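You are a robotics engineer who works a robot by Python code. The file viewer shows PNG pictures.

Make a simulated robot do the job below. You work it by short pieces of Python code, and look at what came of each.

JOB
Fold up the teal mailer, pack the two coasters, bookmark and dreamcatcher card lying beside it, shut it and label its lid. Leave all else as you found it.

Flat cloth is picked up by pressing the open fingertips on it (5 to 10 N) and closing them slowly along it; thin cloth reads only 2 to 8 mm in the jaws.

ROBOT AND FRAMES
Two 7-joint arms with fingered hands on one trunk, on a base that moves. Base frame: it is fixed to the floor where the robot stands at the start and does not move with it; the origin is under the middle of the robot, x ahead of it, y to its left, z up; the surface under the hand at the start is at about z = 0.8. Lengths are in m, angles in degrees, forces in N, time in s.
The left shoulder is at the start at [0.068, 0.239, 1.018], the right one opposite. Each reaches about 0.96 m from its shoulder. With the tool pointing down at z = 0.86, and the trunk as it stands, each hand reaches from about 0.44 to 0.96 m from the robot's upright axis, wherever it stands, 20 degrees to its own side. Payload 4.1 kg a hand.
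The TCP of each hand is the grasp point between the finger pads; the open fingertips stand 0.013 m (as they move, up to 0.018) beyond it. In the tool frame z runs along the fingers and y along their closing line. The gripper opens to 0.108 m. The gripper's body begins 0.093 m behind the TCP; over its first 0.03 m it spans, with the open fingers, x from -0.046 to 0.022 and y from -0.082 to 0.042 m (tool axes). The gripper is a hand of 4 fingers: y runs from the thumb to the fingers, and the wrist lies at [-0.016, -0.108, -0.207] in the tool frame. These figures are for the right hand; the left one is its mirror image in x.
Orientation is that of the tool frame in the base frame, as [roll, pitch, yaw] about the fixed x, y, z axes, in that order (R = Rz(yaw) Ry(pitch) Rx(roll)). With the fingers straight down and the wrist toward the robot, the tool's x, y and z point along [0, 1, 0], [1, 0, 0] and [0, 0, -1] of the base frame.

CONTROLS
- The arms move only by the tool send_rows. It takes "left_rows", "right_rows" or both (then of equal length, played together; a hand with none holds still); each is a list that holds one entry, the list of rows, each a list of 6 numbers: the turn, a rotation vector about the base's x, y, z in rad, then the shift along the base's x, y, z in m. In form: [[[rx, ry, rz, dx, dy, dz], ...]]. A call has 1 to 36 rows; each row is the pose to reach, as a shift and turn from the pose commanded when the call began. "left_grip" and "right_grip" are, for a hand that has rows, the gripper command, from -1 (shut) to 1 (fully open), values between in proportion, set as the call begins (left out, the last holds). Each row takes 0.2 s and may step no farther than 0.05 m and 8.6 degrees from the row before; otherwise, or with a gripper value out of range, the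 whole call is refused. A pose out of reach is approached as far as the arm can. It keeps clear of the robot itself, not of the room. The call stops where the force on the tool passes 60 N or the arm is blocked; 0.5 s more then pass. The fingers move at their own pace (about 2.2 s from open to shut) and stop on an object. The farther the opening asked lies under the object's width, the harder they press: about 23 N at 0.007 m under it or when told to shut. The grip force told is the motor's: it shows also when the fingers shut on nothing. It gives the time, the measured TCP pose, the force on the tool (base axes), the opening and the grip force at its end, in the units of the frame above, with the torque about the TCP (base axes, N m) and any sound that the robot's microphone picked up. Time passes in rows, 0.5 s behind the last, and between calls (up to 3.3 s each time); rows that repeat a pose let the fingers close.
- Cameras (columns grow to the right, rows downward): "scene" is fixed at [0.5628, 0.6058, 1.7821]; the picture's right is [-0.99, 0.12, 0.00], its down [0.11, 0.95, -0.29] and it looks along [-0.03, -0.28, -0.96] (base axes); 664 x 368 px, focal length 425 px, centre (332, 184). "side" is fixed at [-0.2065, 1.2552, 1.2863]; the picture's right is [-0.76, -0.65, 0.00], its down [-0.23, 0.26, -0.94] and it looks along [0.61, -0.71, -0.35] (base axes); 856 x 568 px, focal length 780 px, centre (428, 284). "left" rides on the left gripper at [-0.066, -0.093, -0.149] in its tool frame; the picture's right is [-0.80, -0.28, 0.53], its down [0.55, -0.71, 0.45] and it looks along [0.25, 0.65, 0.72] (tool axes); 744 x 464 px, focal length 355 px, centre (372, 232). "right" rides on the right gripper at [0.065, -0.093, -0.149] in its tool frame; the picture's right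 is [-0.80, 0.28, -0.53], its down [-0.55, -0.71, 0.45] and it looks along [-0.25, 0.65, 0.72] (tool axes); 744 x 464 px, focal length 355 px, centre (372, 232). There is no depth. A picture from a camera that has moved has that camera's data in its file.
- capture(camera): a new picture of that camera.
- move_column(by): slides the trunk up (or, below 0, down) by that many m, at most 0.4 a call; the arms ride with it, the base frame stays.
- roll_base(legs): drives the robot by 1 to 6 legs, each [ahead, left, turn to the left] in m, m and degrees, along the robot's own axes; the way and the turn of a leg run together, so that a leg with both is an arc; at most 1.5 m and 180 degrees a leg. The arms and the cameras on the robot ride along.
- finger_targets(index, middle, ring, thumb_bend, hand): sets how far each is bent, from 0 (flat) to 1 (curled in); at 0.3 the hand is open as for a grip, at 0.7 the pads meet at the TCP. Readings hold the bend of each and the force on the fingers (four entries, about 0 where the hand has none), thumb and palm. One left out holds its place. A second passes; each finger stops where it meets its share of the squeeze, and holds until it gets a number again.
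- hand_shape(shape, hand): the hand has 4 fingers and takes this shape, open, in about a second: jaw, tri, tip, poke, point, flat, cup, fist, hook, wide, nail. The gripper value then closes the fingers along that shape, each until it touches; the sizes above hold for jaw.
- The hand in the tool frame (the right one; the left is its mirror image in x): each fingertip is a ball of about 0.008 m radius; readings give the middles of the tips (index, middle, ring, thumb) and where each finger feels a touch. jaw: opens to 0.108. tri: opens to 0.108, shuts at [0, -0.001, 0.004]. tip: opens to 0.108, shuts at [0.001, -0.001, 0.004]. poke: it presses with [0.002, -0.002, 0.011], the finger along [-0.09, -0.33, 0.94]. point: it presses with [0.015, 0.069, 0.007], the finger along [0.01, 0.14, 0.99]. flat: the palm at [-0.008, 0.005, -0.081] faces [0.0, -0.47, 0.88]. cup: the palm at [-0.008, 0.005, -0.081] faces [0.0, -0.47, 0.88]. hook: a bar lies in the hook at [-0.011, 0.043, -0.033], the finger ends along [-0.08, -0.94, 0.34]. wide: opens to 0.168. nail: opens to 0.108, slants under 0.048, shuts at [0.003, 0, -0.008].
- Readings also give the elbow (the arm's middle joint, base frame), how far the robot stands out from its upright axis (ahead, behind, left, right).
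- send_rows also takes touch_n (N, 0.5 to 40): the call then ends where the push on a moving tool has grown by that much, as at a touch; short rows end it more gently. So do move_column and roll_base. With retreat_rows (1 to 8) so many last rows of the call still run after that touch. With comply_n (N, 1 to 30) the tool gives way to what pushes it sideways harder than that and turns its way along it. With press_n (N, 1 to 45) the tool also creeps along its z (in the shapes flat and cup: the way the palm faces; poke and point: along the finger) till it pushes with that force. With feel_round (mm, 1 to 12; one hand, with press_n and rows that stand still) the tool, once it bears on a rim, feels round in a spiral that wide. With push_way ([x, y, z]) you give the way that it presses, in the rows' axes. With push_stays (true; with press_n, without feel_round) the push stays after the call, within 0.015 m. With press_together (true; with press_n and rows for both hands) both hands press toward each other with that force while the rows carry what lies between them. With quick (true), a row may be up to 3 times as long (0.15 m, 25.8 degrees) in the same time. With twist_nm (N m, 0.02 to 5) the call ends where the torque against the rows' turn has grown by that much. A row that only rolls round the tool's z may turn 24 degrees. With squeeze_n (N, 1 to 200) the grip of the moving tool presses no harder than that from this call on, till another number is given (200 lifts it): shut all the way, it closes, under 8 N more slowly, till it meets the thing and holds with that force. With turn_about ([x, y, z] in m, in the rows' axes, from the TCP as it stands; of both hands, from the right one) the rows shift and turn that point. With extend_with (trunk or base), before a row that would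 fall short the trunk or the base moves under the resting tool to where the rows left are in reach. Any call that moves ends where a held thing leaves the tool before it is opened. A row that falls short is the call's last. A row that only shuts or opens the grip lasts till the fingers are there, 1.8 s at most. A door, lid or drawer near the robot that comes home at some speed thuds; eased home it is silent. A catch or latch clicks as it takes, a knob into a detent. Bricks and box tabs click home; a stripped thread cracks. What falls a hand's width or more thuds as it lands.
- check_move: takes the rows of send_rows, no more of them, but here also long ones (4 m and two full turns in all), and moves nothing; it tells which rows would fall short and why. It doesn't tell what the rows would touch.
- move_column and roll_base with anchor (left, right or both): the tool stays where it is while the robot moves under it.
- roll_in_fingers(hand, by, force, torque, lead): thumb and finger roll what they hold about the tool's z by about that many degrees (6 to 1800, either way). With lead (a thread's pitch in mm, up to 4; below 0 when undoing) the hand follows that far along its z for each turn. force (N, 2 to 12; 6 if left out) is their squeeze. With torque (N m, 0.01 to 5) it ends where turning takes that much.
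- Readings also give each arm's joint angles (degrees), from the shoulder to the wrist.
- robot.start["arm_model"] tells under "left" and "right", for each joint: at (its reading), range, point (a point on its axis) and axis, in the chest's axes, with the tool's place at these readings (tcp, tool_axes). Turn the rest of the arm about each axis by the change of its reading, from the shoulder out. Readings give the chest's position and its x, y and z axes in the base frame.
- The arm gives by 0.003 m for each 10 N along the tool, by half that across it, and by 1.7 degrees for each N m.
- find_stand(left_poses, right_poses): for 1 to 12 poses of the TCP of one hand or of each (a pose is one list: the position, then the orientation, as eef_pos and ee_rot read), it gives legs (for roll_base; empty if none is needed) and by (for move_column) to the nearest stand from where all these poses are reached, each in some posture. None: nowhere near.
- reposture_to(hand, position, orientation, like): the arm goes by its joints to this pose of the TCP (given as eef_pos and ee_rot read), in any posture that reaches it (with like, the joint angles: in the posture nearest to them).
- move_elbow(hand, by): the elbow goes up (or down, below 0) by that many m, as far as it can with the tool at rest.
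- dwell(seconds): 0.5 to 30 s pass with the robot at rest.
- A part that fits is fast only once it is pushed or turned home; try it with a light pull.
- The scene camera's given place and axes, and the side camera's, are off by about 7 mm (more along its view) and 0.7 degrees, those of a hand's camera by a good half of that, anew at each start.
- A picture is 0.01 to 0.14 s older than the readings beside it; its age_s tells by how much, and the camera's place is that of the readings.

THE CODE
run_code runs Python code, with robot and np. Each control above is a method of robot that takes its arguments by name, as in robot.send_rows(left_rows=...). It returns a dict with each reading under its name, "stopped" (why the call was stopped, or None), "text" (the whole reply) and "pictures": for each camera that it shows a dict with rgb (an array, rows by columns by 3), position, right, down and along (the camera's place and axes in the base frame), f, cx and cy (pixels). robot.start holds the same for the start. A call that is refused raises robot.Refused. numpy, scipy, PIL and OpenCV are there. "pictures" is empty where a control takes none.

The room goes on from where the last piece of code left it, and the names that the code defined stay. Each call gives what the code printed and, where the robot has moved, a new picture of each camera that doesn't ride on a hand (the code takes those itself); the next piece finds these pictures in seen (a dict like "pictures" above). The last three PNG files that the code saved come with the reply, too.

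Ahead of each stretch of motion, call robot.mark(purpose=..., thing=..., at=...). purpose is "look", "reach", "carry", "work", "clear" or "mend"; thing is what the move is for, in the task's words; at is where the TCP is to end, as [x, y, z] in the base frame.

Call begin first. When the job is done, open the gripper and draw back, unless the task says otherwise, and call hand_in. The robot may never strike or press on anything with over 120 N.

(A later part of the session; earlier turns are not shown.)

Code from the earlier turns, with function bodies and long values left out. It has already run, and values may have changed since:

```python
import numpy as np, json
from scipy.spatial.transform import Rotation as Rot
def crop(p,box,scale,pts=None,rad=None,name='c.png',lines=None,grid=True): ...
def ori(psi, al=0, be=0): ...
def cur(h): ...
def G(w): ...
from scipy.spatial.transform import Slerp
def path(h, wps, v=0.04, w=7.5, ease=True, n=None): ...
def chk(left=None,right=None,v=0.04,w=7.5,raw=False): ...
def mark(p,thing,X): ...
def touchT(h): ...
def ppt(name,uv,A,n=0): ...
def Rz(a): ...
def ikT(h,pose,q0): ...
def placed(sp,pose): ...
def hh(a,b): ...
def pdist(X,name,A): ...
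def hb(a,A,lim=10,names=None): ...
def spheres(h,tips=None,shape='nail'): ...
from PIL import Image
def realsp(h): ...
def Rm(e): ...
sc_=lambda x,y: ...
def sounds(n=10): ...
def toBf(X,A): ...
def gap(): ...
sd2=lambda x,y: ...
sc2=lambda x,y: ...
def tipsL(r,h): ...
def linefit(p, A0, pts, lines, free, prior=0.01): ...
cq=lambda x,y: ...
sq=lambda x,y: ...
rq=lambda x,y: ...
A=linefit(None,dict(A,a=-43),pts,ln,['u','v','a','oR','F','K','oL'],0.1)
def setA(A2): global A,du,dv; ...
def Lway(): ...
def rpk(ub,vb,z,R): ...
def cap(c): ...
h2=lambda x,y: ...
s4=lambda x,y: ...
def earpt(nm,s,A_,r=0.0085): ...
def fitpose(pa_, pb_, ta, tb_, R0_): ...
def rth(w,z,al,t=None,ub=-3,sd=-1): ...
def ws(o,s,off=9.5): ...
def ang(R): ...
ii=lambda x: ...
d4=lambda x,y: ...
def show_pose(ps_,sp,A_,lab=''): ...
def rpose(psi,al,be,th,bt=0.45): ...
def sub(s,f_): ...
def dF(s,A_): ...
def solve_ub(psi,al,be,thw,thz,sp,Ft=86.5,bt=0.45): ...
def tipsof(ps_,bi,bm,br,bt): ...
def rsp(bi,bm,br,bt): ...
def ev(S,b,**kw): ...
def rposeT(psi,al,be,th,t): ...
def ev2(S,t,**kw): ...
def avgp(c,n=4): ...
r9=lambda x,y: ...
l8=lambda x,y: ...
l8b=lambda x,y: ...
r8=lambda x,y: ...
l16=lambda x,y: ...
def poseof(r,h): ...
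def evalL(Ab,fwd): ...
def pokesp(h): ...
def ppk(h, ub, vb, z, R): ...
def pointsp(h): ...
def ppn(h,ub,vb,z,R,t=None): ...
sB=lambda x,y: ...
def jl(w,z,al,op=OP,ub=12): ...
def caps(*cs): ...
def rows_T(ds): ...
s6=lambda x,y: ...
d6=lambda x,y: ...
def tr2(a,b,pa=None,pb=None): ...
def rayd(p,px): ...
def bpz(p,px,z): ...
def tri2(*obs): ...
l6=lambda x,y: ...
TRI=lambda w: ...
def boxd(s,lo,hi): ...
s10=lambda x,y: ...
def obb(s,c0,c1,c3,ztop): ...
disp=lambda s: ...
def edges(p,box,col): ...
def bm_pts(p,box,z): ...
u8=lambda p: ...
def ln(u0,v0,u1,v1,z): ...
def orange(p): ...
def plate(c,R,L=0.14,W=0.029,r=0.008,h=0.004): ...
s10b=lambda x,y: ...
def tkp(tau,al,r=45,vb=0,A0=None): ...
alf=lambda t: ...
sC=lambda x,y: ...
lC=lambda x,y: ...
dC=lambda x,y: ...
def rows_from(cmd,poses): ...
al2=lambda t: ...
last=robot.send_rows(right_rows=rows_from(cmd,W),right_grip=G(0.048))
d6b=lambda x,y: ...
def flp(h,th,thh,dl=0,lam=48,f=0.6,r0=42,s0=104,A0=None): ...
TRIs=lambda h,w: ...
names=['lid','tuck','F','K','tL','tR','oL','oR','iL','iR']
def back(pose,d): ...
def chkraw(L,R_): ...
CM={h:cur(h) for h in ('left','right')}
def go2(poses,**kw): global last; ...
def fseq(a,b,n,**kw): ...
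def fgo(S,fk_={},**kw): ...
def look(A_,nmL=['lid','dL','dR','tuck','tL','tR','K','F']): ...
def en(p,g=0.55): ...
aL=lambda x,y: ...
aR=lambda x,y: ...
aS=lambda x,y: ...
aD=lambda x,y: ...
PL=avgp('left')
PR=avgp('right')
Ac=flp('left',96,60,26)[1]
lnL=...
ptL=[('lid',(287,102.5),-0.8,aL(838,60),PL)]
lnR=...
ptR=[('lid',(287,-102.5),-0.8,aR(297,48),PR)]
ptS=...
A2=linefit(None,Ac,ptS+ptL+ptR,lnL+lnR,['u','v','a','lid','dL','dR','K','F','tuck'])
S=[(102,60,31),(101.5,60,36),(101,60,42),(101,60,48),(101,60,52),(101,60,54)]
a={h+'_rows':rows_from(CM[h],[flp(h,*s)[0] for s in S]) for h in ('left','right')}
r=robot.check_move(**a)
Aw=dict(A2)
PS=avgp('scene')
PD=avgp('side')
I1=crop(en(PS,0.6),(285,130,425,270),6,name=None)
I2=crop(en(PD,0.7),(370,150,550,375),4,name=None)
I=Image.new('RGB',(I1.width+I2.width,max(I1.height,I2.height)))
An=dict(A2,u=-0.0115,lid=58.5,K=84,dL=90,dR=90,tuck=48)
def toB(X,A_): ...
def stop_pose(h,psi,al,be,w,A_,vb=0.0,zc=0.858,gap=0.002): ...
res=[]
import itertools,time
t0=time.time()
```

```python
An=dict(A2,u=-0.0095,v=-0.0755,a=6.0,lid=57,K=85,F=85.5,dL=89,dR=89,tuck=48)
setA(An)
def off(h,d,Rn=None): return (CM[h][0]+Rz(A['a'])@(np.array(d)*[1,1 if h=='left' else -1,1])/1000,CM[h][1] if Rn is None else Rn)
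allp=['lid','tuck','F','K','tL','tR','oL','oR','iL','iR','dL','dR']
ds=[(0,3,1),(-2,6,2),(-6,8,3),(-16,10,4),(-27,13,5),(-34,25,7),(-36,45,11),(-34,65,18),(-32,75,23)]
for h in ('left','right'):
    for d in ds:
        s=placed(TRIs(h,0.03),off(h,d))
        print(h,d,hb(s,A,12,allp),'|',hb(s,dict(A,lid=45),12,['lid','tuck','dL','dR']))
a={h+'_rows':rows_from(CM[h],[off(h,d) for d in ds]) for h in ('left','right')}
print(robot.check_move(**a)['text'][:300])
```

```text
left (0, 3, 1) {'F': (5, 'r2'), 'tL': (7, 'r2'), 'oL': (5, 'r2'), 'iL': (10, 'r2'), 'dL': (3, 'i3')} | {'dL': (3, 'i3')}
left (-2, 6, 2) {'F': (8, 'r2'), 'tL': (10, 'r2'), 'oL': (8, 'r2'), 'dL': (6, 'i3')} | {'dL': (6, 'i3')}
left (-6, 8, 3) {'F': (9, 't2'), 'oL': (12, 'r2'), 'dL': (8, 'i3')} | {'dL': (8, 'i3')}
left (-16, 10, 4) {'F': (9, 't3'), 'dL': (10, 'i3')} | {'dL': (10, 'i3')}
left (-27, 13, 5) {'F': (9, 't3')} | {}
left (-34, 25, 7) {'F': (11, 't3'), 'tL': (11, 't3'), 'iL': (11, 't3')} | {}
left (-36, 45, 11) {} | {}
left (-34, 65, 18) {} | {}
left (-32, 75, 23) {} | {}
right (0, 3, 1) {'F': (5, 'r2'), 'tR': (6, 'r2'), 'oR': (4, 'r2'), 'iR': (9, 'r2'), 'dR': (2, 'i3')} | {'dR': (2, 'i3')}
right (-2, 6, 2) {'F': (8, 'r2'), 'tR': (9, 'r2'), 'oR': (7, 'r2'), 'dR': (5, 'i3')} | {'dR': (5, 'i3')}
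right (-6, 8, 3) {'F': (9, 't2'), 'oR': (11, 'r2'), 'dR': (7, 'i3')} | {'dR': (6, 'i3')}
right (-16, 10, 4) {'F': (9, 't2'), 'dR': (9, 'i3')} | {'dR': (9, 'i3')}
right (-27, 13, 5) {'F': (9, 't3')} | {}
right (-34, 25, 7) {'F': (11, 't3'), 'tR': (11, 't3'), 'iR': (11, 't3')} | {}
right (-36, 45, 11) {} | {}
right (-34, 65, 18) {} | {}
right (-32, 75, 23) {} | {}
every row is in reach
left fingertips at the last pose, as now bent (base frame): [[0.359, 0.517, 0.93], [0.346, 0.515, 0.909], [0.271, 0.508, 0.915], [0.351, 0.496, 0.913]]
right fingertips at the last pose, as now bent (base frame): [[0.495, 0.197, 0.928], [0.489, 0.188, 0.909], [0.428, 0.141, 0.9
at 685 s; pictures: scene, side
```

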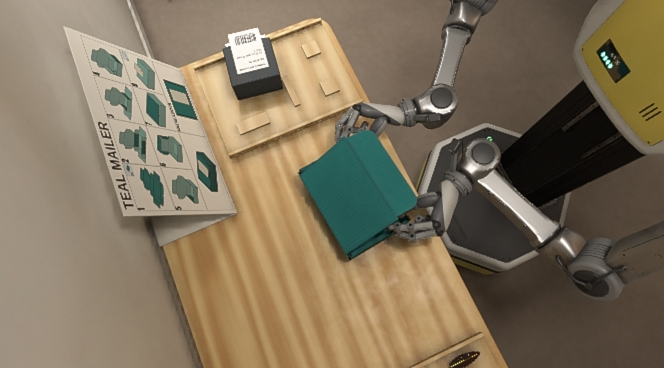

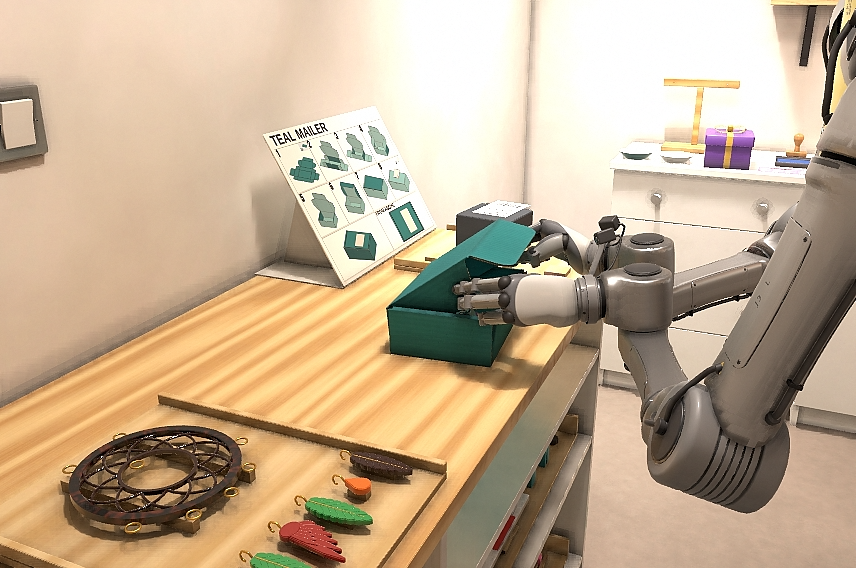

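```python
ds=[(0,3,1),(0,6,2),(-2,8,3),(-7,9,4),(-17,11,5),(-28,14,6),(-35,27,8),(-36,48,13),(-34,66,20),(-32,74,24)]
mark('clear','dust flaps of the teal mailer',off('left',ds[-1])[0])
go2({h:[off(h,d) for d in ds] for h in ('left','right')},left_grip=G(0.03),right_grip=G(0.03))
look(dict(A,lid=50))
```

```text
t 687.5 stopped: None
  left T [-94.5  87.8 920.2] rot [140.3, 65.2, 140.0] F [ 0.3 -0.1 -0.1] w 0.0282 ff [0.1, 0.1, 0.0, 0.0, 0.1, 0.0] q [8.6, 20.9, -65.3, 108.6, -68.4, -90.6, 153.3]
  right T [ -56.7 -249.3  916.6] rot [140.2, -65.4, 86.0] F [ 0.7 -0.1  0.4] w 0.0306 ff [0.0, 0.1, 0.0, 0.1, 0.0, 0.0] q [-7.4, 38.1, -36.9, 113.4, -63.9, -49.4, 160.3]
    left dev [0.  1.  2.3] torque [ 0.02 -0.03 -0.03] gf 0.1 bend [0.58, 0.59, 0.95, 0.6]
    right dev [ 1.6  1.3 -1.3] torque [ 0.03 -0.02  0.03] gf 0.1 bend [0.59, 0.59, 0.95, 0.59]
at 687 s; pictures: scene, side, a.png, b.png, c.png
```

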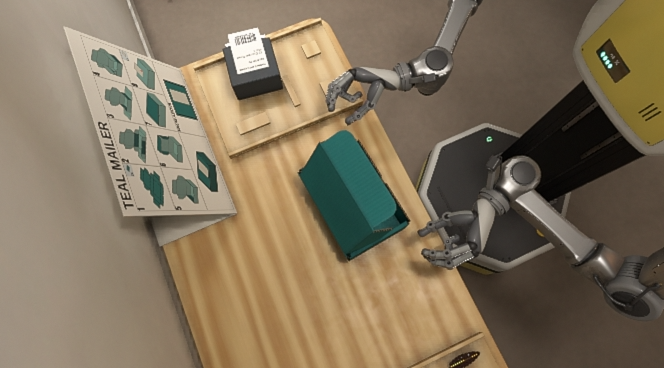

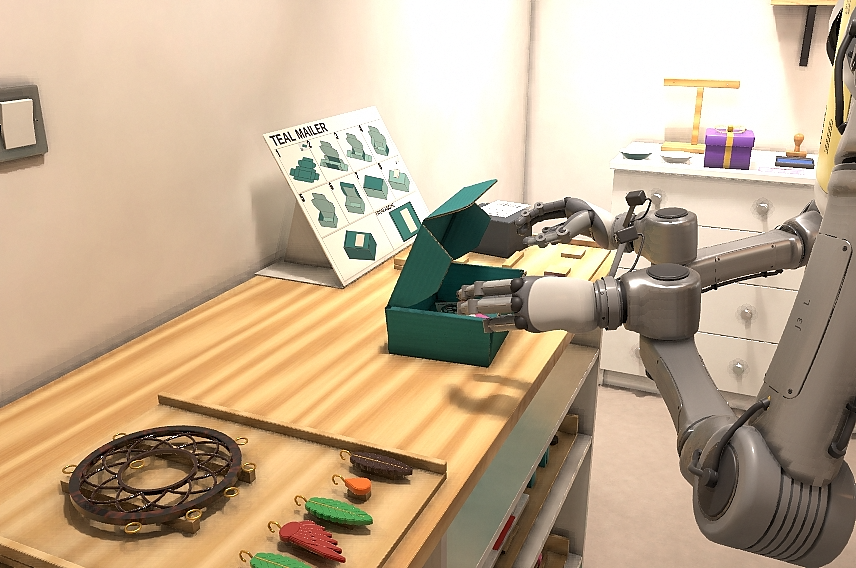

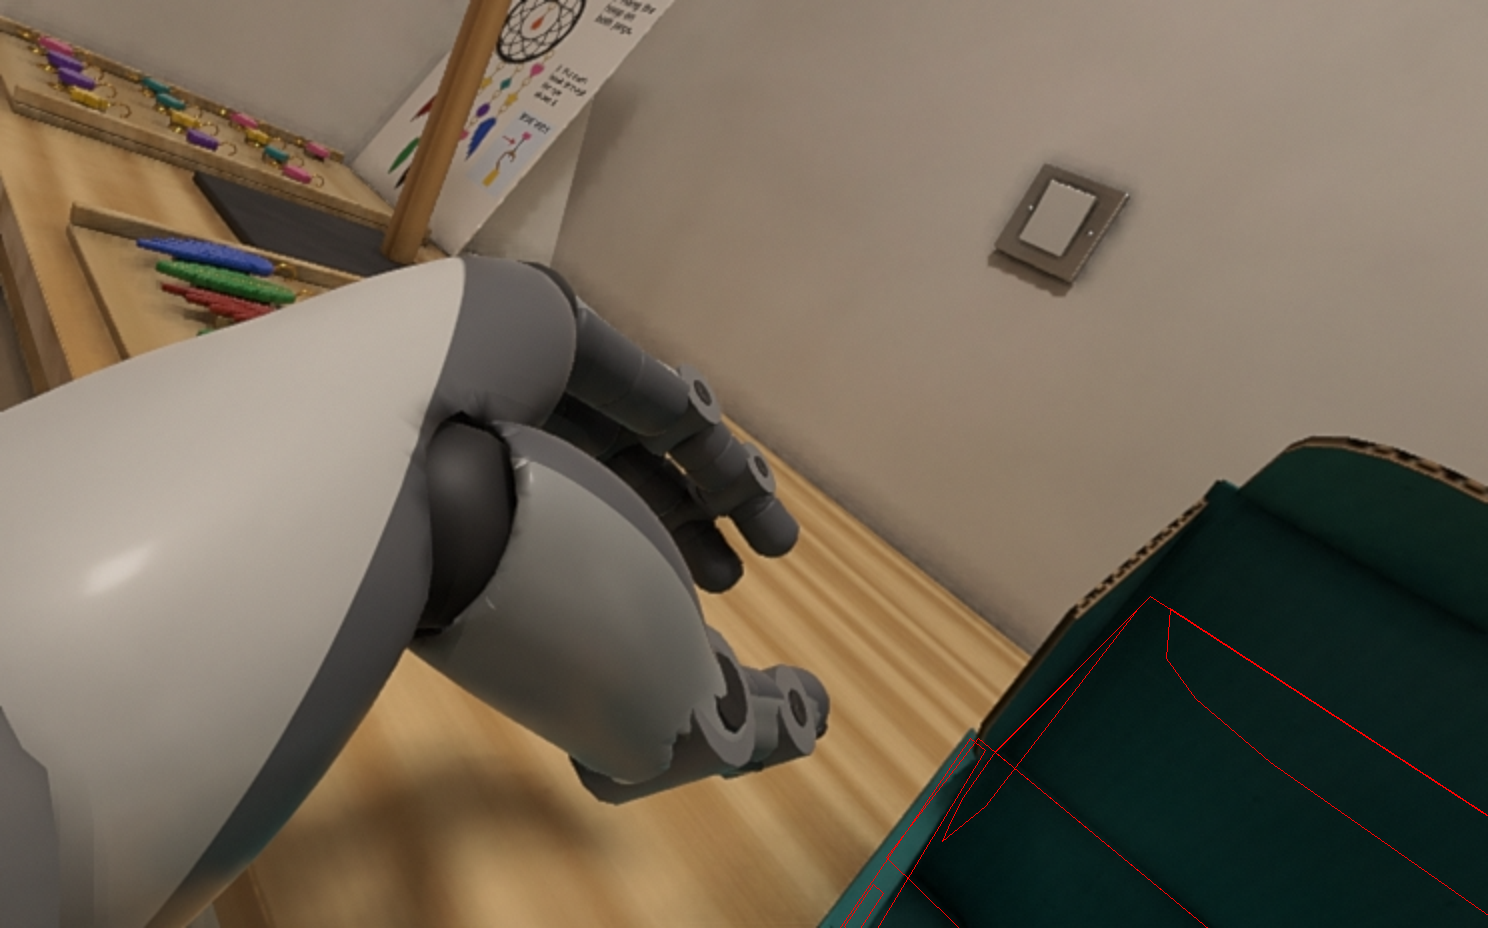

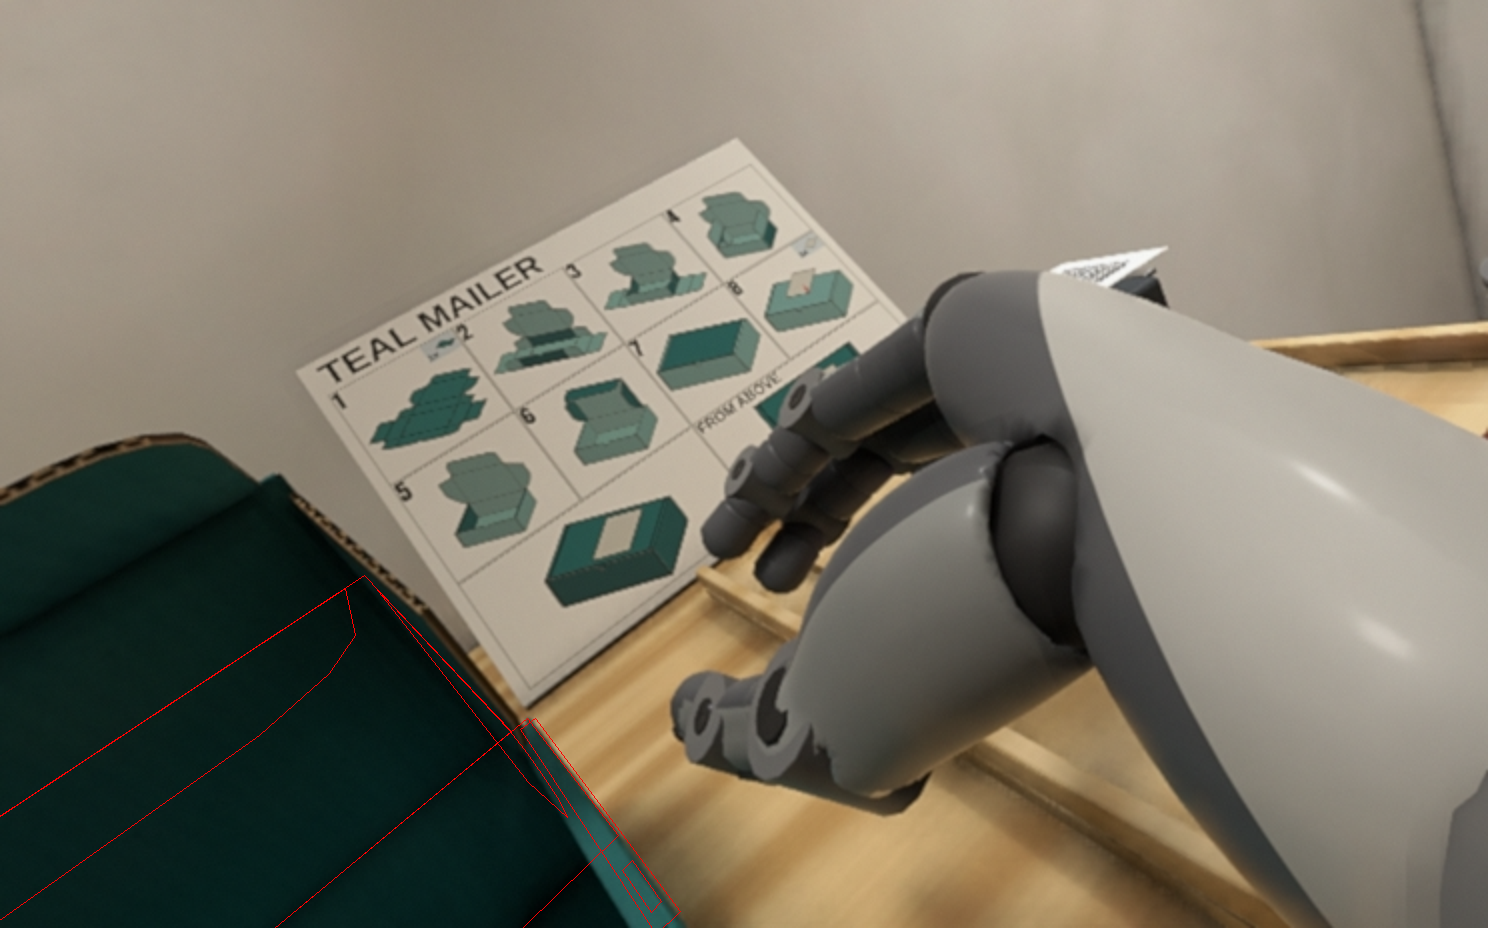

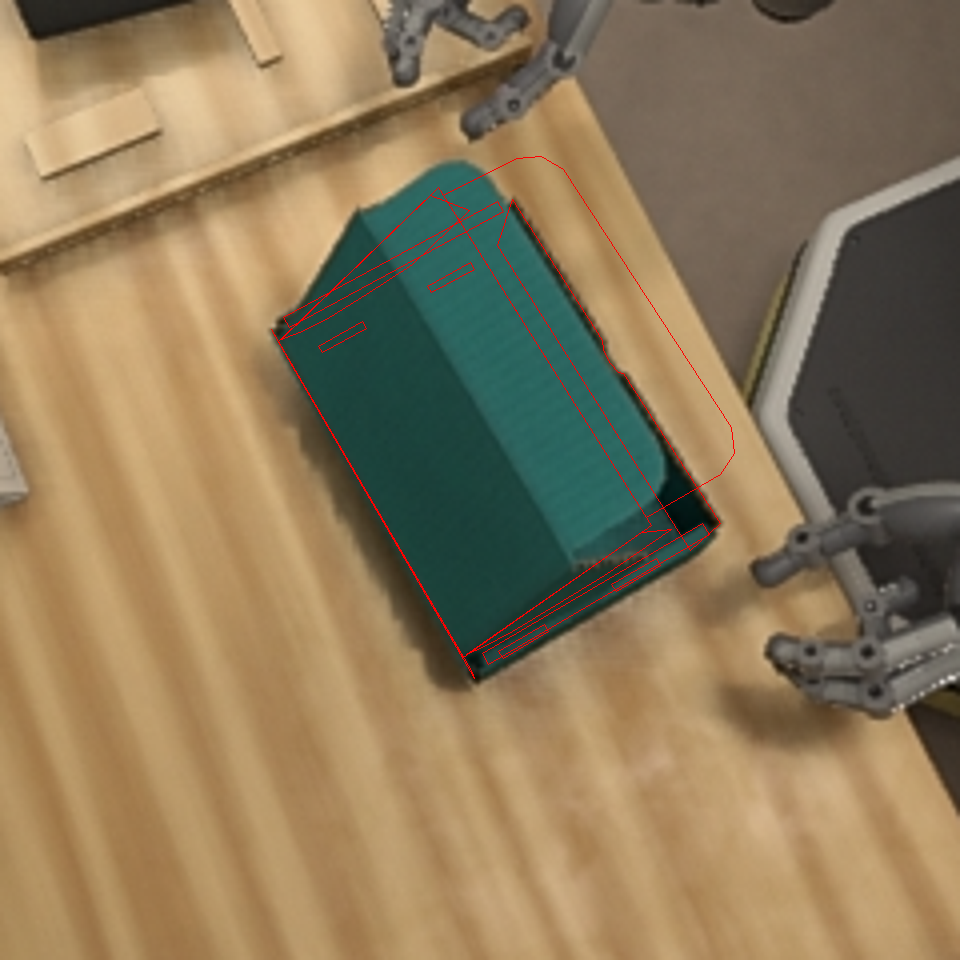

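```python
PL=avgp('left');PR=avgp('right');PS=avgp('scene');PD=avgp('side')
crop(en(PL,0.45),(400,210,680,464),4,name='a.png')
crop(en(PR,0.45),(80,210,360,464),4,name='b.png')
I1=crop(en(PS,0.6),(285,130,425,270),6,name=None);I2=crop(en(PD,0.7),(370,150,550,375),4,name=None)
I=Image.new('RGB',(I1.width+I2.width,max(I1.height,I2.height)));I.paste(I1,(0,0));I.paste(I2,(I1.width,0));I.save('c.png')
```

```text
at 687 s; pictures: a.png, b.png, c.png
```

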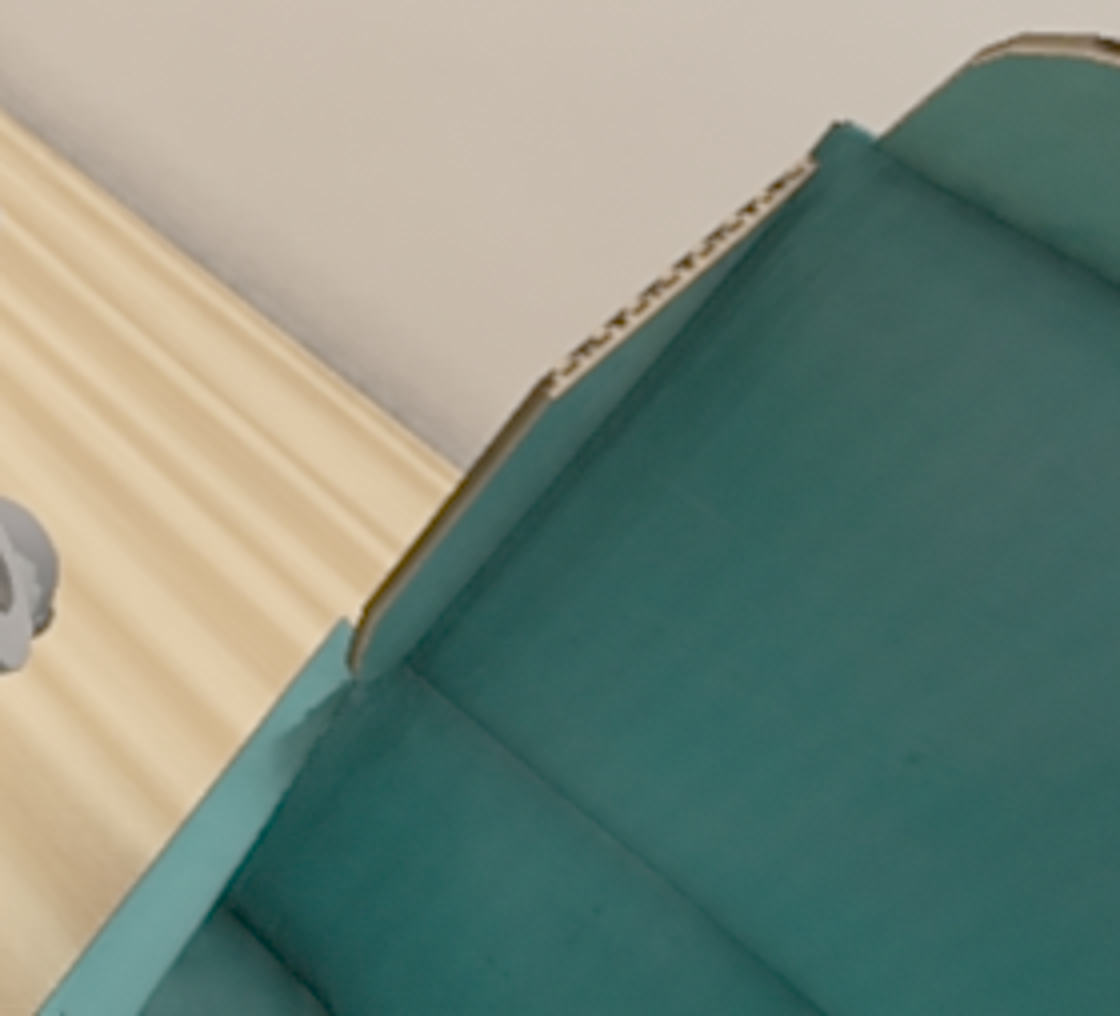

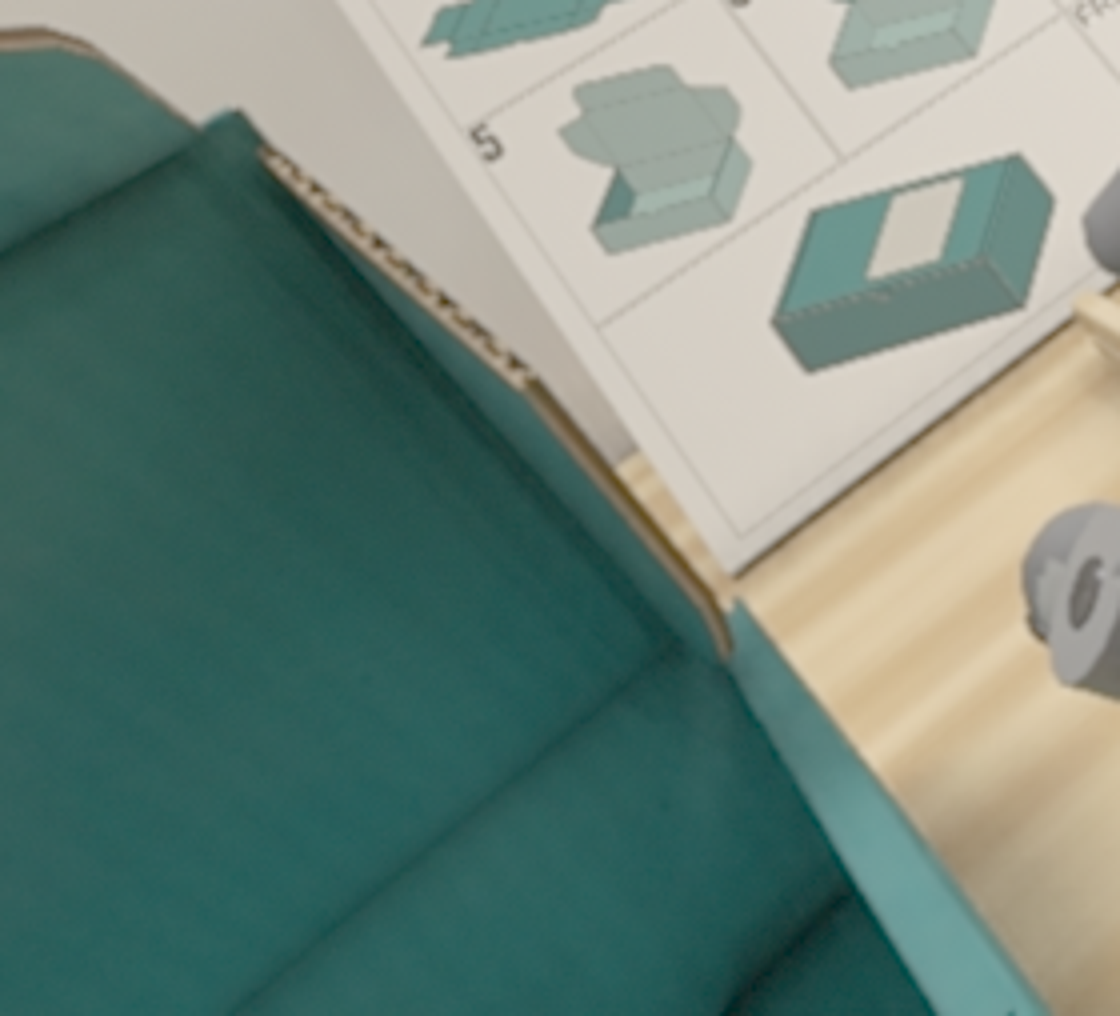

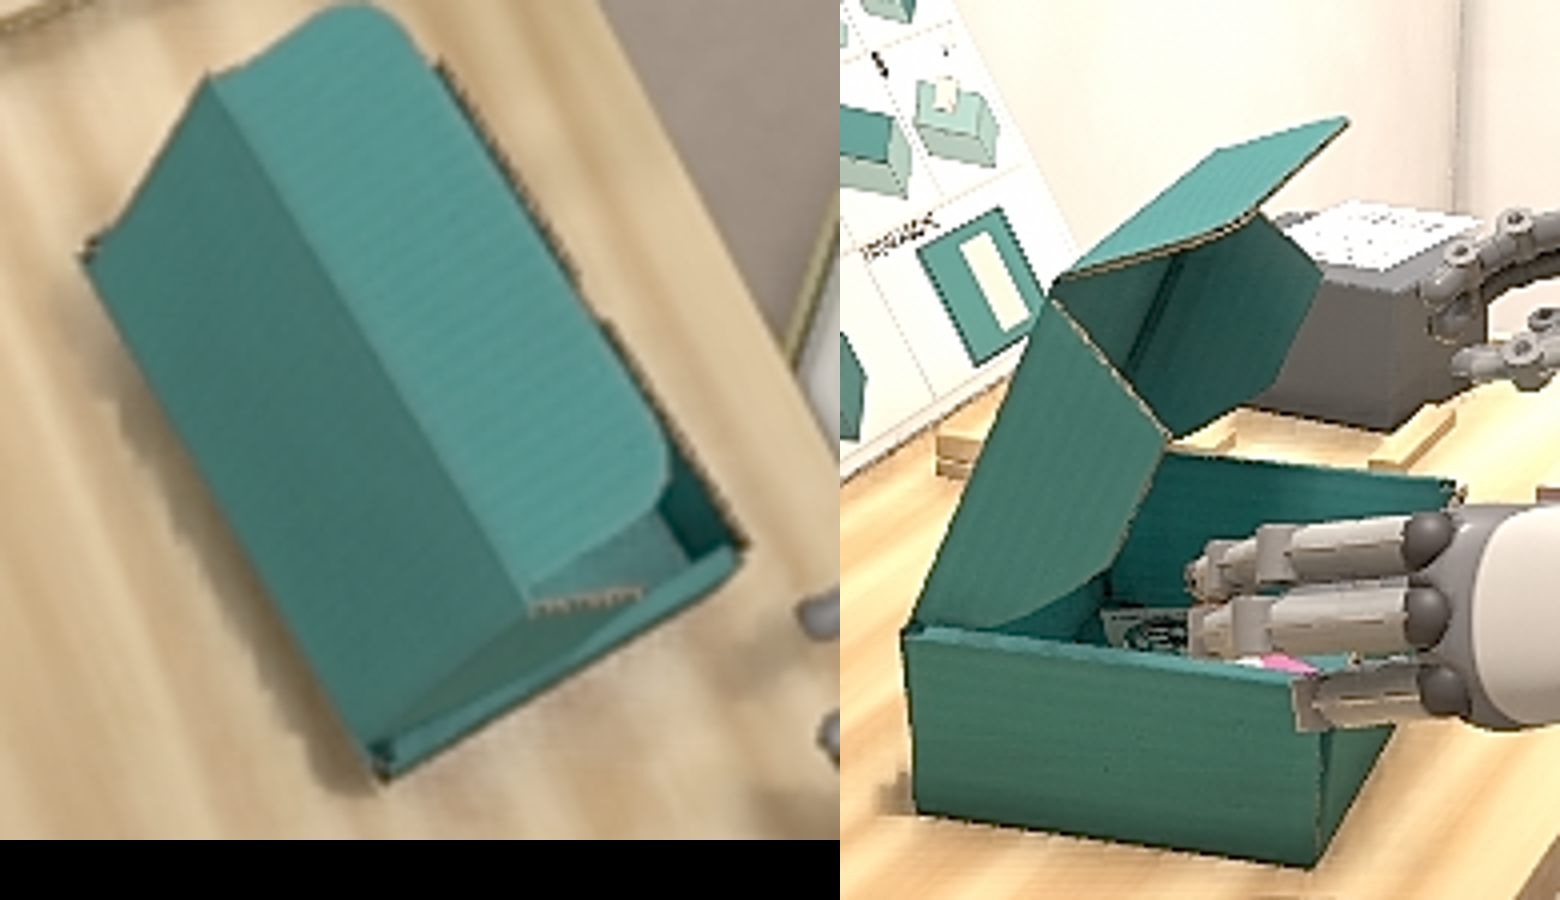

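```python
aL=lambda x,y:np.array([400+x/4,210+y/4]);aR=lambda x,y:np.array([80+x/4,210+y/4])
Ac=dict(A,lid=27,dL=82,dR=82)
ptL=[('lid',(287,102.5),0,aL(842,124),PL),('dL',(280,102.5),0,aL(815,160),PL),('dL',(259,162),0,aL(548,385),PL),('dL',(208,162),0,aL(365,613),PL),('tL',(70.5,183),0,aL(345,620),PL)]
lnL=[('tL',(-70,183),(70,183),0,aL(40,1010),PL),('tL',(-70,190),(70,190),0,aL(145,1010),PL),('tL',(-70,190),(70,190),0,aL(290,795),PL),
 ('lid',(142.5,-100),(142.5,100),0.8,aL(410,660),PL),('lid',(142.5,-100),(142.5,100),0.8,aL(820,1012),PL),('lid',(287,-100),(287,100),0.8,aL(1120,295),PL)]
ptR=[('lid',(287,-102.5),0,aR(238,112),PR),('dR',(280,-102.5),0,aR(262,152),PR),('dR',(259,-162),0,aR(530,383),PR),('dR',(208,-162),0,aR(715,600),PR),('tR',(70.5,-183),0,aR(740,600),PR)]
lnR=[('tR',(-70,-183),(70,-183),0,aR(1048,1010),PR),('tR',(-70,-190),(70,-190),0,aR(935,1010),PR),('tR',(-70,-190),(70,-190),0,aR(790,785),PR),
 ('lid',(142.5,-100),(142.5,100),0.8,aR(680,645),PR),('lid',(142.5,-100),(142.5,100),0.8,aR(235,1010),PR),('lid',(287,-100),(287,100),0.8,aR(0,260),PR)]
linefit(None,Ac,ptL,lnL,['u','v','a','z','lid','dL','K'])
linefit(None,Ac,ptR,lnR,['u','v','a','z','lid','dR','K'])
ptS=[('lid',(287,-102.5),0,aS(208,75),PS),('lid',(287,102.5),0,aS(528,592),PS),('K',(142.5,-110.5),0,aS(80,255),PS),('F',(-142.5,-110.5),0,aS(440,60),PS),('F',(-142.5,110.5),0,aS(748,543),PS),('dL',(259,162),0,aS(643,597),PS),('dL',(280,102.5),0,aS(532,608),PS),
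     ('lid',(287,102.5),0,aD(1053,285),PD),('base',(-74,113),0,aD(1313,868),PD),('base',(74,113),0,aD(916,812),PD),('K',(142.5,110.5),0,aD(901,632),PD),('dL',(208,162),0,aD(1120,562),PD),('dL',(259,162),0,aD(1170,438),PD),('dR',(259,-162),0,aD(1322,270),PD),('dR',(208,-162),0,aD(1273,388),PD),('tuck',(287,-97.5),0,aD(1217,150),PD),('tuck',(346,-88),0,aD(1348,120),PD)]
A3=linefit(None,Ac,ptS,[],['u','v','a','lid','dL','dR','K','F','z','roll','pitch','tuck'])
A2=linefit(None,Ac,ptS+ptL+ptR,lnL+lnR,['u','v','a','lid','dL','dR','K','F','tuck'])
```

```text
{'u': np.float64(-5.9), 'v': np.float64(-74.3), 'a': np.float64(5.0), 'z': np.float64(1.7), 'lid': np.float64(25.1), 'dL': np.float64(80.5), 'K': np.float64(88.1)} res [-0.1  0.  -0.7 -0.1 -1.2  1.6  2.6 -1.6  2.1  1.   4.1 -0.8 -1.  -1.8
  0.2  2.9]
{'u': np.float64(-5.5), 'v': np.float64(-71.1), 'a': np.float64(6.0), 'z': np.float64(-0.0), 'lid': np.float64(24.5), 'dR': np.float64(80.5), 'K': np.float64(88.5)} res [-0.1  0.4  1.5 -0.7  1.3  0.9 -2.2 -0.8 -2.4  0.9 -6.8  0.5  1.8  0.1
 -0.8  1.7]
{'u': np.float64(-7.3), 'v': np.float64(-76.3), 'a': np.float64(5.7), 'lid': np.float64(26.5), 'dL': np.float64(79.8), 'dR': np.float64(89.1), 'K': np.float64(86.1), 'F': np.float64(83.5), 'z': np.float64(-1.1), 'roll': np.float64(-0.2), 'pitch': np.float64(-0.1), 'tuck': np.float64(48.8)} res [ 0.2 -0.8  0.8  1.9 -0.6 -0.4 -0.  -0.3  0.1  0.4  0.3 -0.8 -1.5  0.6
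  1.2 -1.1 -0.1  0.   0.1  0.2  0.6  0.6 -1.5 -0.1  0.  -0.1  0.2  1.5
 -0.1 -1.  -0.7  0.4  0.  -0. ]
{'u': np.float64(-7.3), 'v': np.float64(-73.1), 'a': np.float64(5.7), 'lid': np.float64(26.1), 'dL': np.float64(81.4), 'dR': np.float64(82.3), 'K': np.float64(86.6), 'F': np.float64(83.9), 'tuck': np.float64(49.3)} res [ 0.8  0.1  1.5  3.  -0.   0.6  0.3  0.7  0.6  1.6  0.8 -0.5 -0.7  1.6
  0.6 -1.7 -0.8 -0.1 -1.   0.2 -0.1  0.4 -1.6 -0.7  0.  -0.8  0.5  0.2
  0.2 -2.4 -1.1  0.3 -0.3  0.1 -4.4  0.3 -5.   0.2 -2.8  3.   0.5 -0.3
 -2.1  1.6  2.8 -1.8  4.3 -2.9  0.5  0.5 -2.5 -1.   0.4  0.   3.1 -2.3
 -3.6 -4.1 -1.9  0.4 -3.4  3.8  4.8 -0.  -0.7  2.2]
at 687 s; pictures: none, as the robot has not moved
```

```python
setA(dict(A2,u=-0.0068,v=-0.0745,a=5.7,K=86.6,lid=26.2,dL=82,dR=82,tuck=49,F=84))
def Aph(phi,tau,K=None,A0=None):
    A0=A0 or A;K=K or A0['K'];th=float(np.interp(phi,[22,32],[82,89]))
    return dict(A0,K=K,lid=phi+90-K,tuck=tau,dL=th,dR=th)
Wt=0.05
def thumbpose(phi,tau,r,al,K=None,vb=0.0,lift=0,A0=None,tip=None):
    A_=Aph(phi,tau,K,A0);R=Rz(A_['a'])@ori(0,al)
    c=ppt('tuck',(287+r,vb),A_,-(8.3+lift))
    t=np.array(TRI(Wt)[3])*[-1,1,1] if tip is None else np.array(tip)
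    return (c-R@t,R),A_
def rr(phi,tau,r0=47): return r0-7.7*np.radians(phi+tau-72)
TS=[(22.8,49,86.6),(25,70,86.6),(30,85,86),(40,92,85.5),(52,96,85),(61,100,84),(66,100,84),(72,99,84)]
LS=[]
for phi,tau,K in TS:
    ps,A_=thumbpose(phi,tau,rr(phi,tau),23,K);s=placed(TRIs('left',Wt),ps);LS.append((s,A_))
    tipb=toB(ppt('tuck',(349,0),A_),A_)[0]
    print(phi,tau,round(rr(phi,tau)),(ps[0]*1000).round(),'tuck tip',(tipb*1000).round(),hb(s,A_,15,['lid','tuck','F']))
res=[]
q0=np.array([31.4,56.7,-36.8,110.7,54.0,-43.5,68.6])
for psi,al,be,w in itertools.product((70,78,85),(0,10,20,30),(0,10,20,30),(0.03,0.05)):
    ps,lab,c=stop_pose('right',psi,al,be,w,A,vb=0.01,zc=0.858)
    s=placed(TRIs('right',w),ps)
    cl=99
    for s_,A_ in LS:
        for k in ('lid','tuck','dR'):
            dd=(pdist(s[0],k,A_)[0]-s[1])*1000;dd[s[0][:,2]<0.876]=99;cl=min(cl,dd.min())
    ch=min(hh(s,s_)[0] for s_,_ in LS)
    tb=((s[0][:,2]-s[1]).min()-0.8)*1000
    Bc=toB(s[0],A);uK=0.074+(Bc[:,2]-0.801)/np.tan(np.radians(A['K']))+0.001;gp=(Bc[:,0]-s[1]-uK)*1000
    gi=min(g for g,l,b in zip(gp,s[2],Bc) if l[0]=='i' and b[2]<0.872);gt=min(g for g,l,b in zip(gp,s[2],Bc) if l[0]=='t' and b[2]<0.872)
    if cl<6 or tb<12: continue
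    q,e,m,el=ikT('right',ps,q0)
    if e>0.002: continue
    print(psi,al,be,w,lab,(c*1000).round(),'gi',round(gi),'gt',round(gt),'cl',round(cl),'hands',ch,'tb',round(tb),'m',round(m),q.round())
```

```text
22.8 49 47 [   3.  -80. 1040.] tuck tip [ -37.    0. 1022.] {'tuck': (0, 't3')}
25 70 44 [  -4.  -80. 1020.] tuck tip [-45.   0. 995.] {'tuck': (0, 't3')}
30 85 41 [-11. -81. 999.] tuck tip [-50.   0. 968.] {'tuck': (0, 't3')}
40 92 39 [-25. -82. 975.] tuck tip [-60.   0. 938.] {'tuck': (0, 't3')}
52 96 37 [-37. -84. 946.] tuck tip [-67.  -0. 906.] {'lid': (11, 'i3'), 'tuck': (0, 't3')}
61 100 35 [-41. -84. 923.] tuck tip [-65.   0. 881.] {'lid': (7, 'i3'), 'tuck': (0, 't3')}
66 100 34 [-44. -84. 911.] tuck tip [-66.   0. 868.] {'lid': (3, 'm3'), 'tuck': (0, 't3')}
72 99 34 [-46. -84. 897.] tuck tip [-66.   0. 853.] {'lid': (-1, 'i3'), 'tuck': (0, 't3'), 'F': (12, 't3')}
70 0 20 0.03 t3 [ 89. -48. 867.] gi 4 gt 2 cl 7 hands 64 tb 44 m 41 [ 59.  26. -48.  58.  97. -74. -40.]
70 0 20 0.05 t3 [ 81. -57. 855.] gi 10 gt 2 cl 9 hands 74 tb 44 m 40 [ 59.  26. -47.  57.  98. -75. -42.]
70 0 30 0.03 t3 [ 87. -38. 852.] gi 4 gt 2 cl 7 hands 82 tb 41 m 29 [ 65.  17. -41.  33.  99. -86. -49.]
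70 0 30 0.05 t3 [ 81. -57. 852.] gi 11 gt 2 cl 9 hands 92 tb 41 m 22 [ 67.  14. -37.  24.  95. -88. -54.]
70 10 20 0.03 t2 [ 85. -55. 862.] gi 9 gt 2 cl 6 hands 85 tb 40 m 43 [ 53.  26. -39.  60.  97. -72. -44.]
70 10 30 0.05 t3 [ 75. -54. 842.] gi 16 gt 2 cl 7 hands 105 tb 35 m 32 [ 59.  20. -33.  38.  99. -83. -51.]
70 20 30 0.03 t2 [ 80. -54. 850.] gi 13 gt 2 cl 10 hands 102 tb 31 m 36 [ 52.  21. -26.  46. 100. -79. -50.]
70 20 30 0.05 t2 [ 72. -69. 846.] gi 21 gt 2 cl 10 hands 109 tb 25 m 35 [ 53.  20. -25.  42. 100. -80. -52.]
70 30 30 0.03 t1 [ 78. -74. 863.] gi 18 gt 2 cl 8 hands 105 tb 25 m 38 [ 47.  19. -17.  47. 100. -77. -54.]
78 0 20 0.03 i3 [ 90.  10. 858.] gi 2 gt 7 cl 11 hands 72 tb 44 m 35 [ 62.  22. -48.  48. 100. -80. -51.]
78 0 20 0.05 i3 [ 90.  10. 858.] gi 2 gt 3 cl 11 hands 80 tb 44 m 35 [ 62.  24. -48.  49. 100. -80. -51.]
78 10 10 0.05 t2 [ 89. -72. 864.] gi 5 gt 2 cl 6 hands 72 tb 39 m 45 [ 52.  29. -42.  66.  97. -70. -52.]
78 10 20 0.03 i3 [ 90.  10. 858.] gi 2 gt 4 cl 9 hands 86 tb 40 m 36 [ 57.  24. -40.  51. 100. -79. -54.]
78 10 20 0.05 t3 [ 87. -56. 844.] gi 4 gt 2 cl 7 hands 88 tb 36 m 36 [ 57.  24. -39.  51. 101. -79. -55.]
78 20 30 0.03 t3 [ 87. -34. 839.] gi 4 gt 2 cl 13 hands 94 tb 31 m 19 [ 63.  14. -19.  21.  94. -89. -66.]
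78 30 30 0.03 t2 [ 84. -52. 840.] gi 8 gt 2 cl 10 hands 98 tb 25 m 22 [ 58.  15. -11.  24.  96. -88. -68.]
85 0 10 0.03 i3 [ 90.  10. 858.] gi 2 gt 13 cl 7 hands 67 tb 47 m 40 [ 61.  26. -52.  60.  98. -75. -55.]
85 0 10 0.05 i3 [ 90.  10. 858.] gi 2 gt 11 cl 8 hands 70 tb 47 m 40 [ 61.  27. -52.  60.  98. -75. -55.]
85 0 20 0.03 i3 [ 90.  10. 858.] gi 2 gt 13 cl 10 hands 79 tb 44 m 28 [ 67.  16. -47.  34.  99. -87. -63.]
85 0 20 0.05 i3 [ 90.  10. 858.] gi 2 gt 11 cl 10 hands 87 tb 44 m 28 [ 67.  18. -47.  35. 100. -87. -63.]
85 10 0 0.03 i3 [ 90.  14. 866.] gi 2 gt 10 cl 6 hands 58 tb 44 m 48 [ 52.  30. -44.  71.  95. -67. -59.]
85 10 0 0.05 i3 [ 90.  13. 867.] gi 2 gt 9 cl 6 hands 59 tb 41 m 48 [ 51.  31. -43.  71.  95. -67. -60.]
85 10 10 0.03 i3 [ 90.  10. 858.] gi 2 gt 11 cl 8 hands 73 tb 42 m 39 [ 56.  26. -42.  58.  99. -76. -60.]
85 10 10 0.05 i3 [ 90.  10. 858.] gi 2 gt 9 cl 9 hands 74 tb 39 m 39 [ 56.  27. -42.  58. 100. -76. -61.]
85 10 20 0.03 i3 [ 90.  10. 858.] gi 2 gt 11 cl 11 hands 89 tb 40 m 29 [ 63.  18. -39.  36. 100. -86. -65.]
85 10 20 0.05 i3 [ 90.  10. 858.] gi 2 gt 8 cl 11 hands 90 tb 36 m 29 [ 62.  19. -39.  36. 101. -86. -66.]
85 20 10 0.03 i3 [ 90.  10. 858.] gi 2 gt 9 cl 9 hands 75 tb 34 m 37 [ 52.  24. -32.  55. 101. -78. -67.]
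85 20 20 0.03 i3 [ 90.  10. 858.] gi 2 gt 9 cl 11 hands 90 tb 32 m 29 [ 59.  18. -29.  35. 101. -86. -69.]
85 20 20 0.05 i3 [ 90.  10. 858.] gi 2 gt 5 cl 7 hands 90 tb 26 m 28 [ 59.  18. -29.  34. 101. -87. -70.]
85 30 20 0.03 i3 [ 90.  10. 858.] gi 2 gt 6 cl 6 hands 90 tb 25 m 26 [ 57.  16. -18.  29. 100. -89. -75.]
85 30 20 0.05 i3 [ 90.  10. 858.] gi 2 gt 2 cl 7 hands 89 tb 16 m 25 [ 58.  16. -16.  27.  98. -90. -77.]
at 687 s; pictures: none, as the robot has not moved
```

```python
stp,lab,c=stop_pose('right',77.5,4,18,0.05,A,vb=0.028,zc=0.858,gap=0.003)
s=placed(TRIs('right',0.05),stp)
Bc=toB(s[0],A);uK=0.074+(Bc[:,2]-0.801)/np.tan(np.radians(A['K']))+0.001;gp=(Bc[:,0]-s[1]-uK)*1000
print(stp[0],lab,c,[(l,round(g,1),(b*1000).round()) for g,l,b in zip(gp,s[2],Bc) if g<7 and b[2]<0.875])
print(hb(s,A,30,allp))
pr,Rr=cur('right');pl,Rl=cur('left')
slr=Slerp([0,1],Rot.from_matrix([Rr,stp[1]]))
print(np.degrees(Rot.from_matrix(stp[1]@Rr.T).magnitude()))
WR=[(np.array([0.02,-0.27,0.955]),slr(0.3).as_matrix()),(np.array([0.115,-0.215,0.94]),slr(0.68).as_matrix()),(stp[0]+Rz(A['a'])@[0.022,-0.03,0.022],slr(0.95).as_matrix()),(stp[0]+Rz(A['a'])@[0.008,-0.004,0.003],stp[1]),stp]
t0p,_=thumbpose(22.8,49,47,23,lift=8)
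sll=Slerp([0,1],Rot.from_matrix([Rl,t0p[1]]))
WL=[(np.array([-0.075,0.075,1.01]),sll(0.35).as_matrix()),(np.array([-0.025,0.005,1.075]),sll(0.75).as_matrix()),(t0p[0]+[0,0.012,0.015],t0p[1]),t0p]
N=max(len(path('left',WL,0.035,7.5)),len(path('right',WR,0.035,7.5)))
pL=path('left',WL,0.035,7.5,True,N);pR=path('right',WR,0.035,7.5,True,N)
print(len(pL),len(pR))
qL=np.array(last['left_joint angles']);qR=np.array(last['right_joint angles'])
for a_,b_ in zip(pL,pR):
    sL=placed(TRIs('left',0.05),a_);sR=placed(TRIs('right',0.05),b_)
    qL,eL,mL,_=ikT('left',a_,qL);qR,eR,mR,_=ikT('right',b_,qR)
    print((a_[0]*1000).round(),hb(sL,A,20,allp),'|',(b_[0]*1000).round(),hb(sR,A,20,allp),'hh',hh(sL,sR)[0],'disp',disp(sR),'umax',round((sR[0][:,0]+sR[1]).max(),3),round(mL),round(mR))
print(qL.round(),qR.round())
chk(left=WL,right=WR,v=0.035)
```

```text
[ 0.08466591 -0.07177941  0.85682451] t3 [ 0.08886022 -0.03932799  0.85088363] [('i3', np.float64(5.8), array([ 93.,  31., 866.])), ('i3', np.float64(3.7), array([ 90.,  28., 858.])), ('t2', np.float64(3.5), array([ 92., -53., 869.])), ('t3', np.float64(3.5), array([ 92., -53., 869.])), ('t3', np.float64(3.4), array([ 91., -48., 863.])), ('t3', np.float64(3.2), array([ 90., -44., 857.])), ('t3', np.float64(3.0), array([ 88., -39., 851.]))]
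{'lid': (4, 't2'), 'tuck': (16, 'cam'), 'K': (3, 't3'), 'dR': (15, 'cam')}
135.95908096078
20 20
[-94.  88. 929.] {} | [ -49. -254.  923.] {} hh 189 disp (135, 'm2') umax -0.019 29 27
[-92.  87. 946.] {} | [ -35. -260.  933.] {} hh 213 disp (128, 'm1') umax -0.002 28 27
[-89.  85. 961.] {} | [ -21. -265.  942.] {} hh 235 disp (123, 'r1') umax 0.013 28 26
[-86.  83. 976.] {} | [  -7. -268.  949.] {} hh 255 disp (114, 'palm') umax 0.03 25 27
[-82.  80. 990.] {} | [   7. -270.  953.] {} hh 274 disp (110, 'palm') umax 0.048 23 29
[ -78.   77. 1003.] {} | [  21. -270.  955.] {} hh 291 disp (110, 'palm') umax 0.065 21 32
[ -73.   74. 1014.] {} | [  37. -268.  955.] {} hh 307 disp (108, 'palm') umax 0.083 19 35
[ -68.   68. 1026.] {} | [  54. -264.  953.] {} hh 318 disp (105, 'palm') umax 0.102 18 39
[ -61.   60. 1039.] {} | [  72. -257.  952.] {} hh 325 disp (102, 'wrist') umax 0.122 17 44
[ -54.   50. 1051.] {} | [  89. -248.  949.] {} hh 319 disp (98, 'wrist') umax 0.14 18 52
[ -46.   39. 1061.] {} | [ 103. -237.  947.] {} hh 304 disp (104, 'wrist') umax 0.156 18 61
[ -38.   27. 1069.] {} | [ 112. -226.  943.] {} hh 284 disp (112, 'wrist') umax 0.169 18 61
[ -30.   14. 1074.] {} | [ 115. -213.  940.] {} hh 260 disp (122, 'wrist') umax 0.178 17 62
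[-2.300e+01  1.000e+00  1.075e+03] {} | [ 115. -196.  932.] {} hh 231 disp (132, 'wrist') umax 0.183 17 57
[ -14.  -14. 1074.] {} | [ 114. -173.  921.] {} hh 198 disp (142, 'wrist') umax 0.187 16 50
[  -5.  -32. 1072.] {} | [ 113. -147.  907.] {} hh 162 disp (157, 'wrist') umax 0.188 16 43
[   2.  -50. 1068.] {} | [ 111. -120.  892.] {} hh 132 disp (178, 'wrist') umax 0.203 15 35
[   6.  -65. 1063.] {} | [108. -95. 876.] {} hh 118 disp (203, 'wrist') umax 0.216 13 25
[   6.  -75. 1054.] {'tuck': (14, 't3')} | [ 95. -76. 861.] {'lid': (13, 't3'), 'K': (12, 't3')} hh 87 disp (221, 'wrist') umax 0.213 14 24
[   6.  -79. 1047.] {'tuck': (8, 't3')} | [ 85. -72. 857.] {'lid': (4, 't2'), 'tuck': (16, 'cam'), 'K': (3, 't3'), 'dR': (15, 'cam')} hh 76 disp (222, 'wrist') umax 0.204 14 28
[  38.   -8.  -46.  104.  -30. -101.   51.] [ 66.  25. -82.  30. -42.  70. 102.]
rows [20, 20]
every row is in reach
left fingertips at the last pose, as now bent (base frame): [[0.518, 0.377, 1.051], [0.51, 0.395, 1.052], [0.454, 0.39, 1.099], [0.474, 0.37, 1.034]]
right fingertips at the last pose, as now bent (base frame): [[0.552, 0.428, 0.858], [0.569, 0.431, 0.853], [0.611, 0.403, 0.906], [0.569, 0.383, 0.853]]
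at 687 s; pictures: scene, side
```

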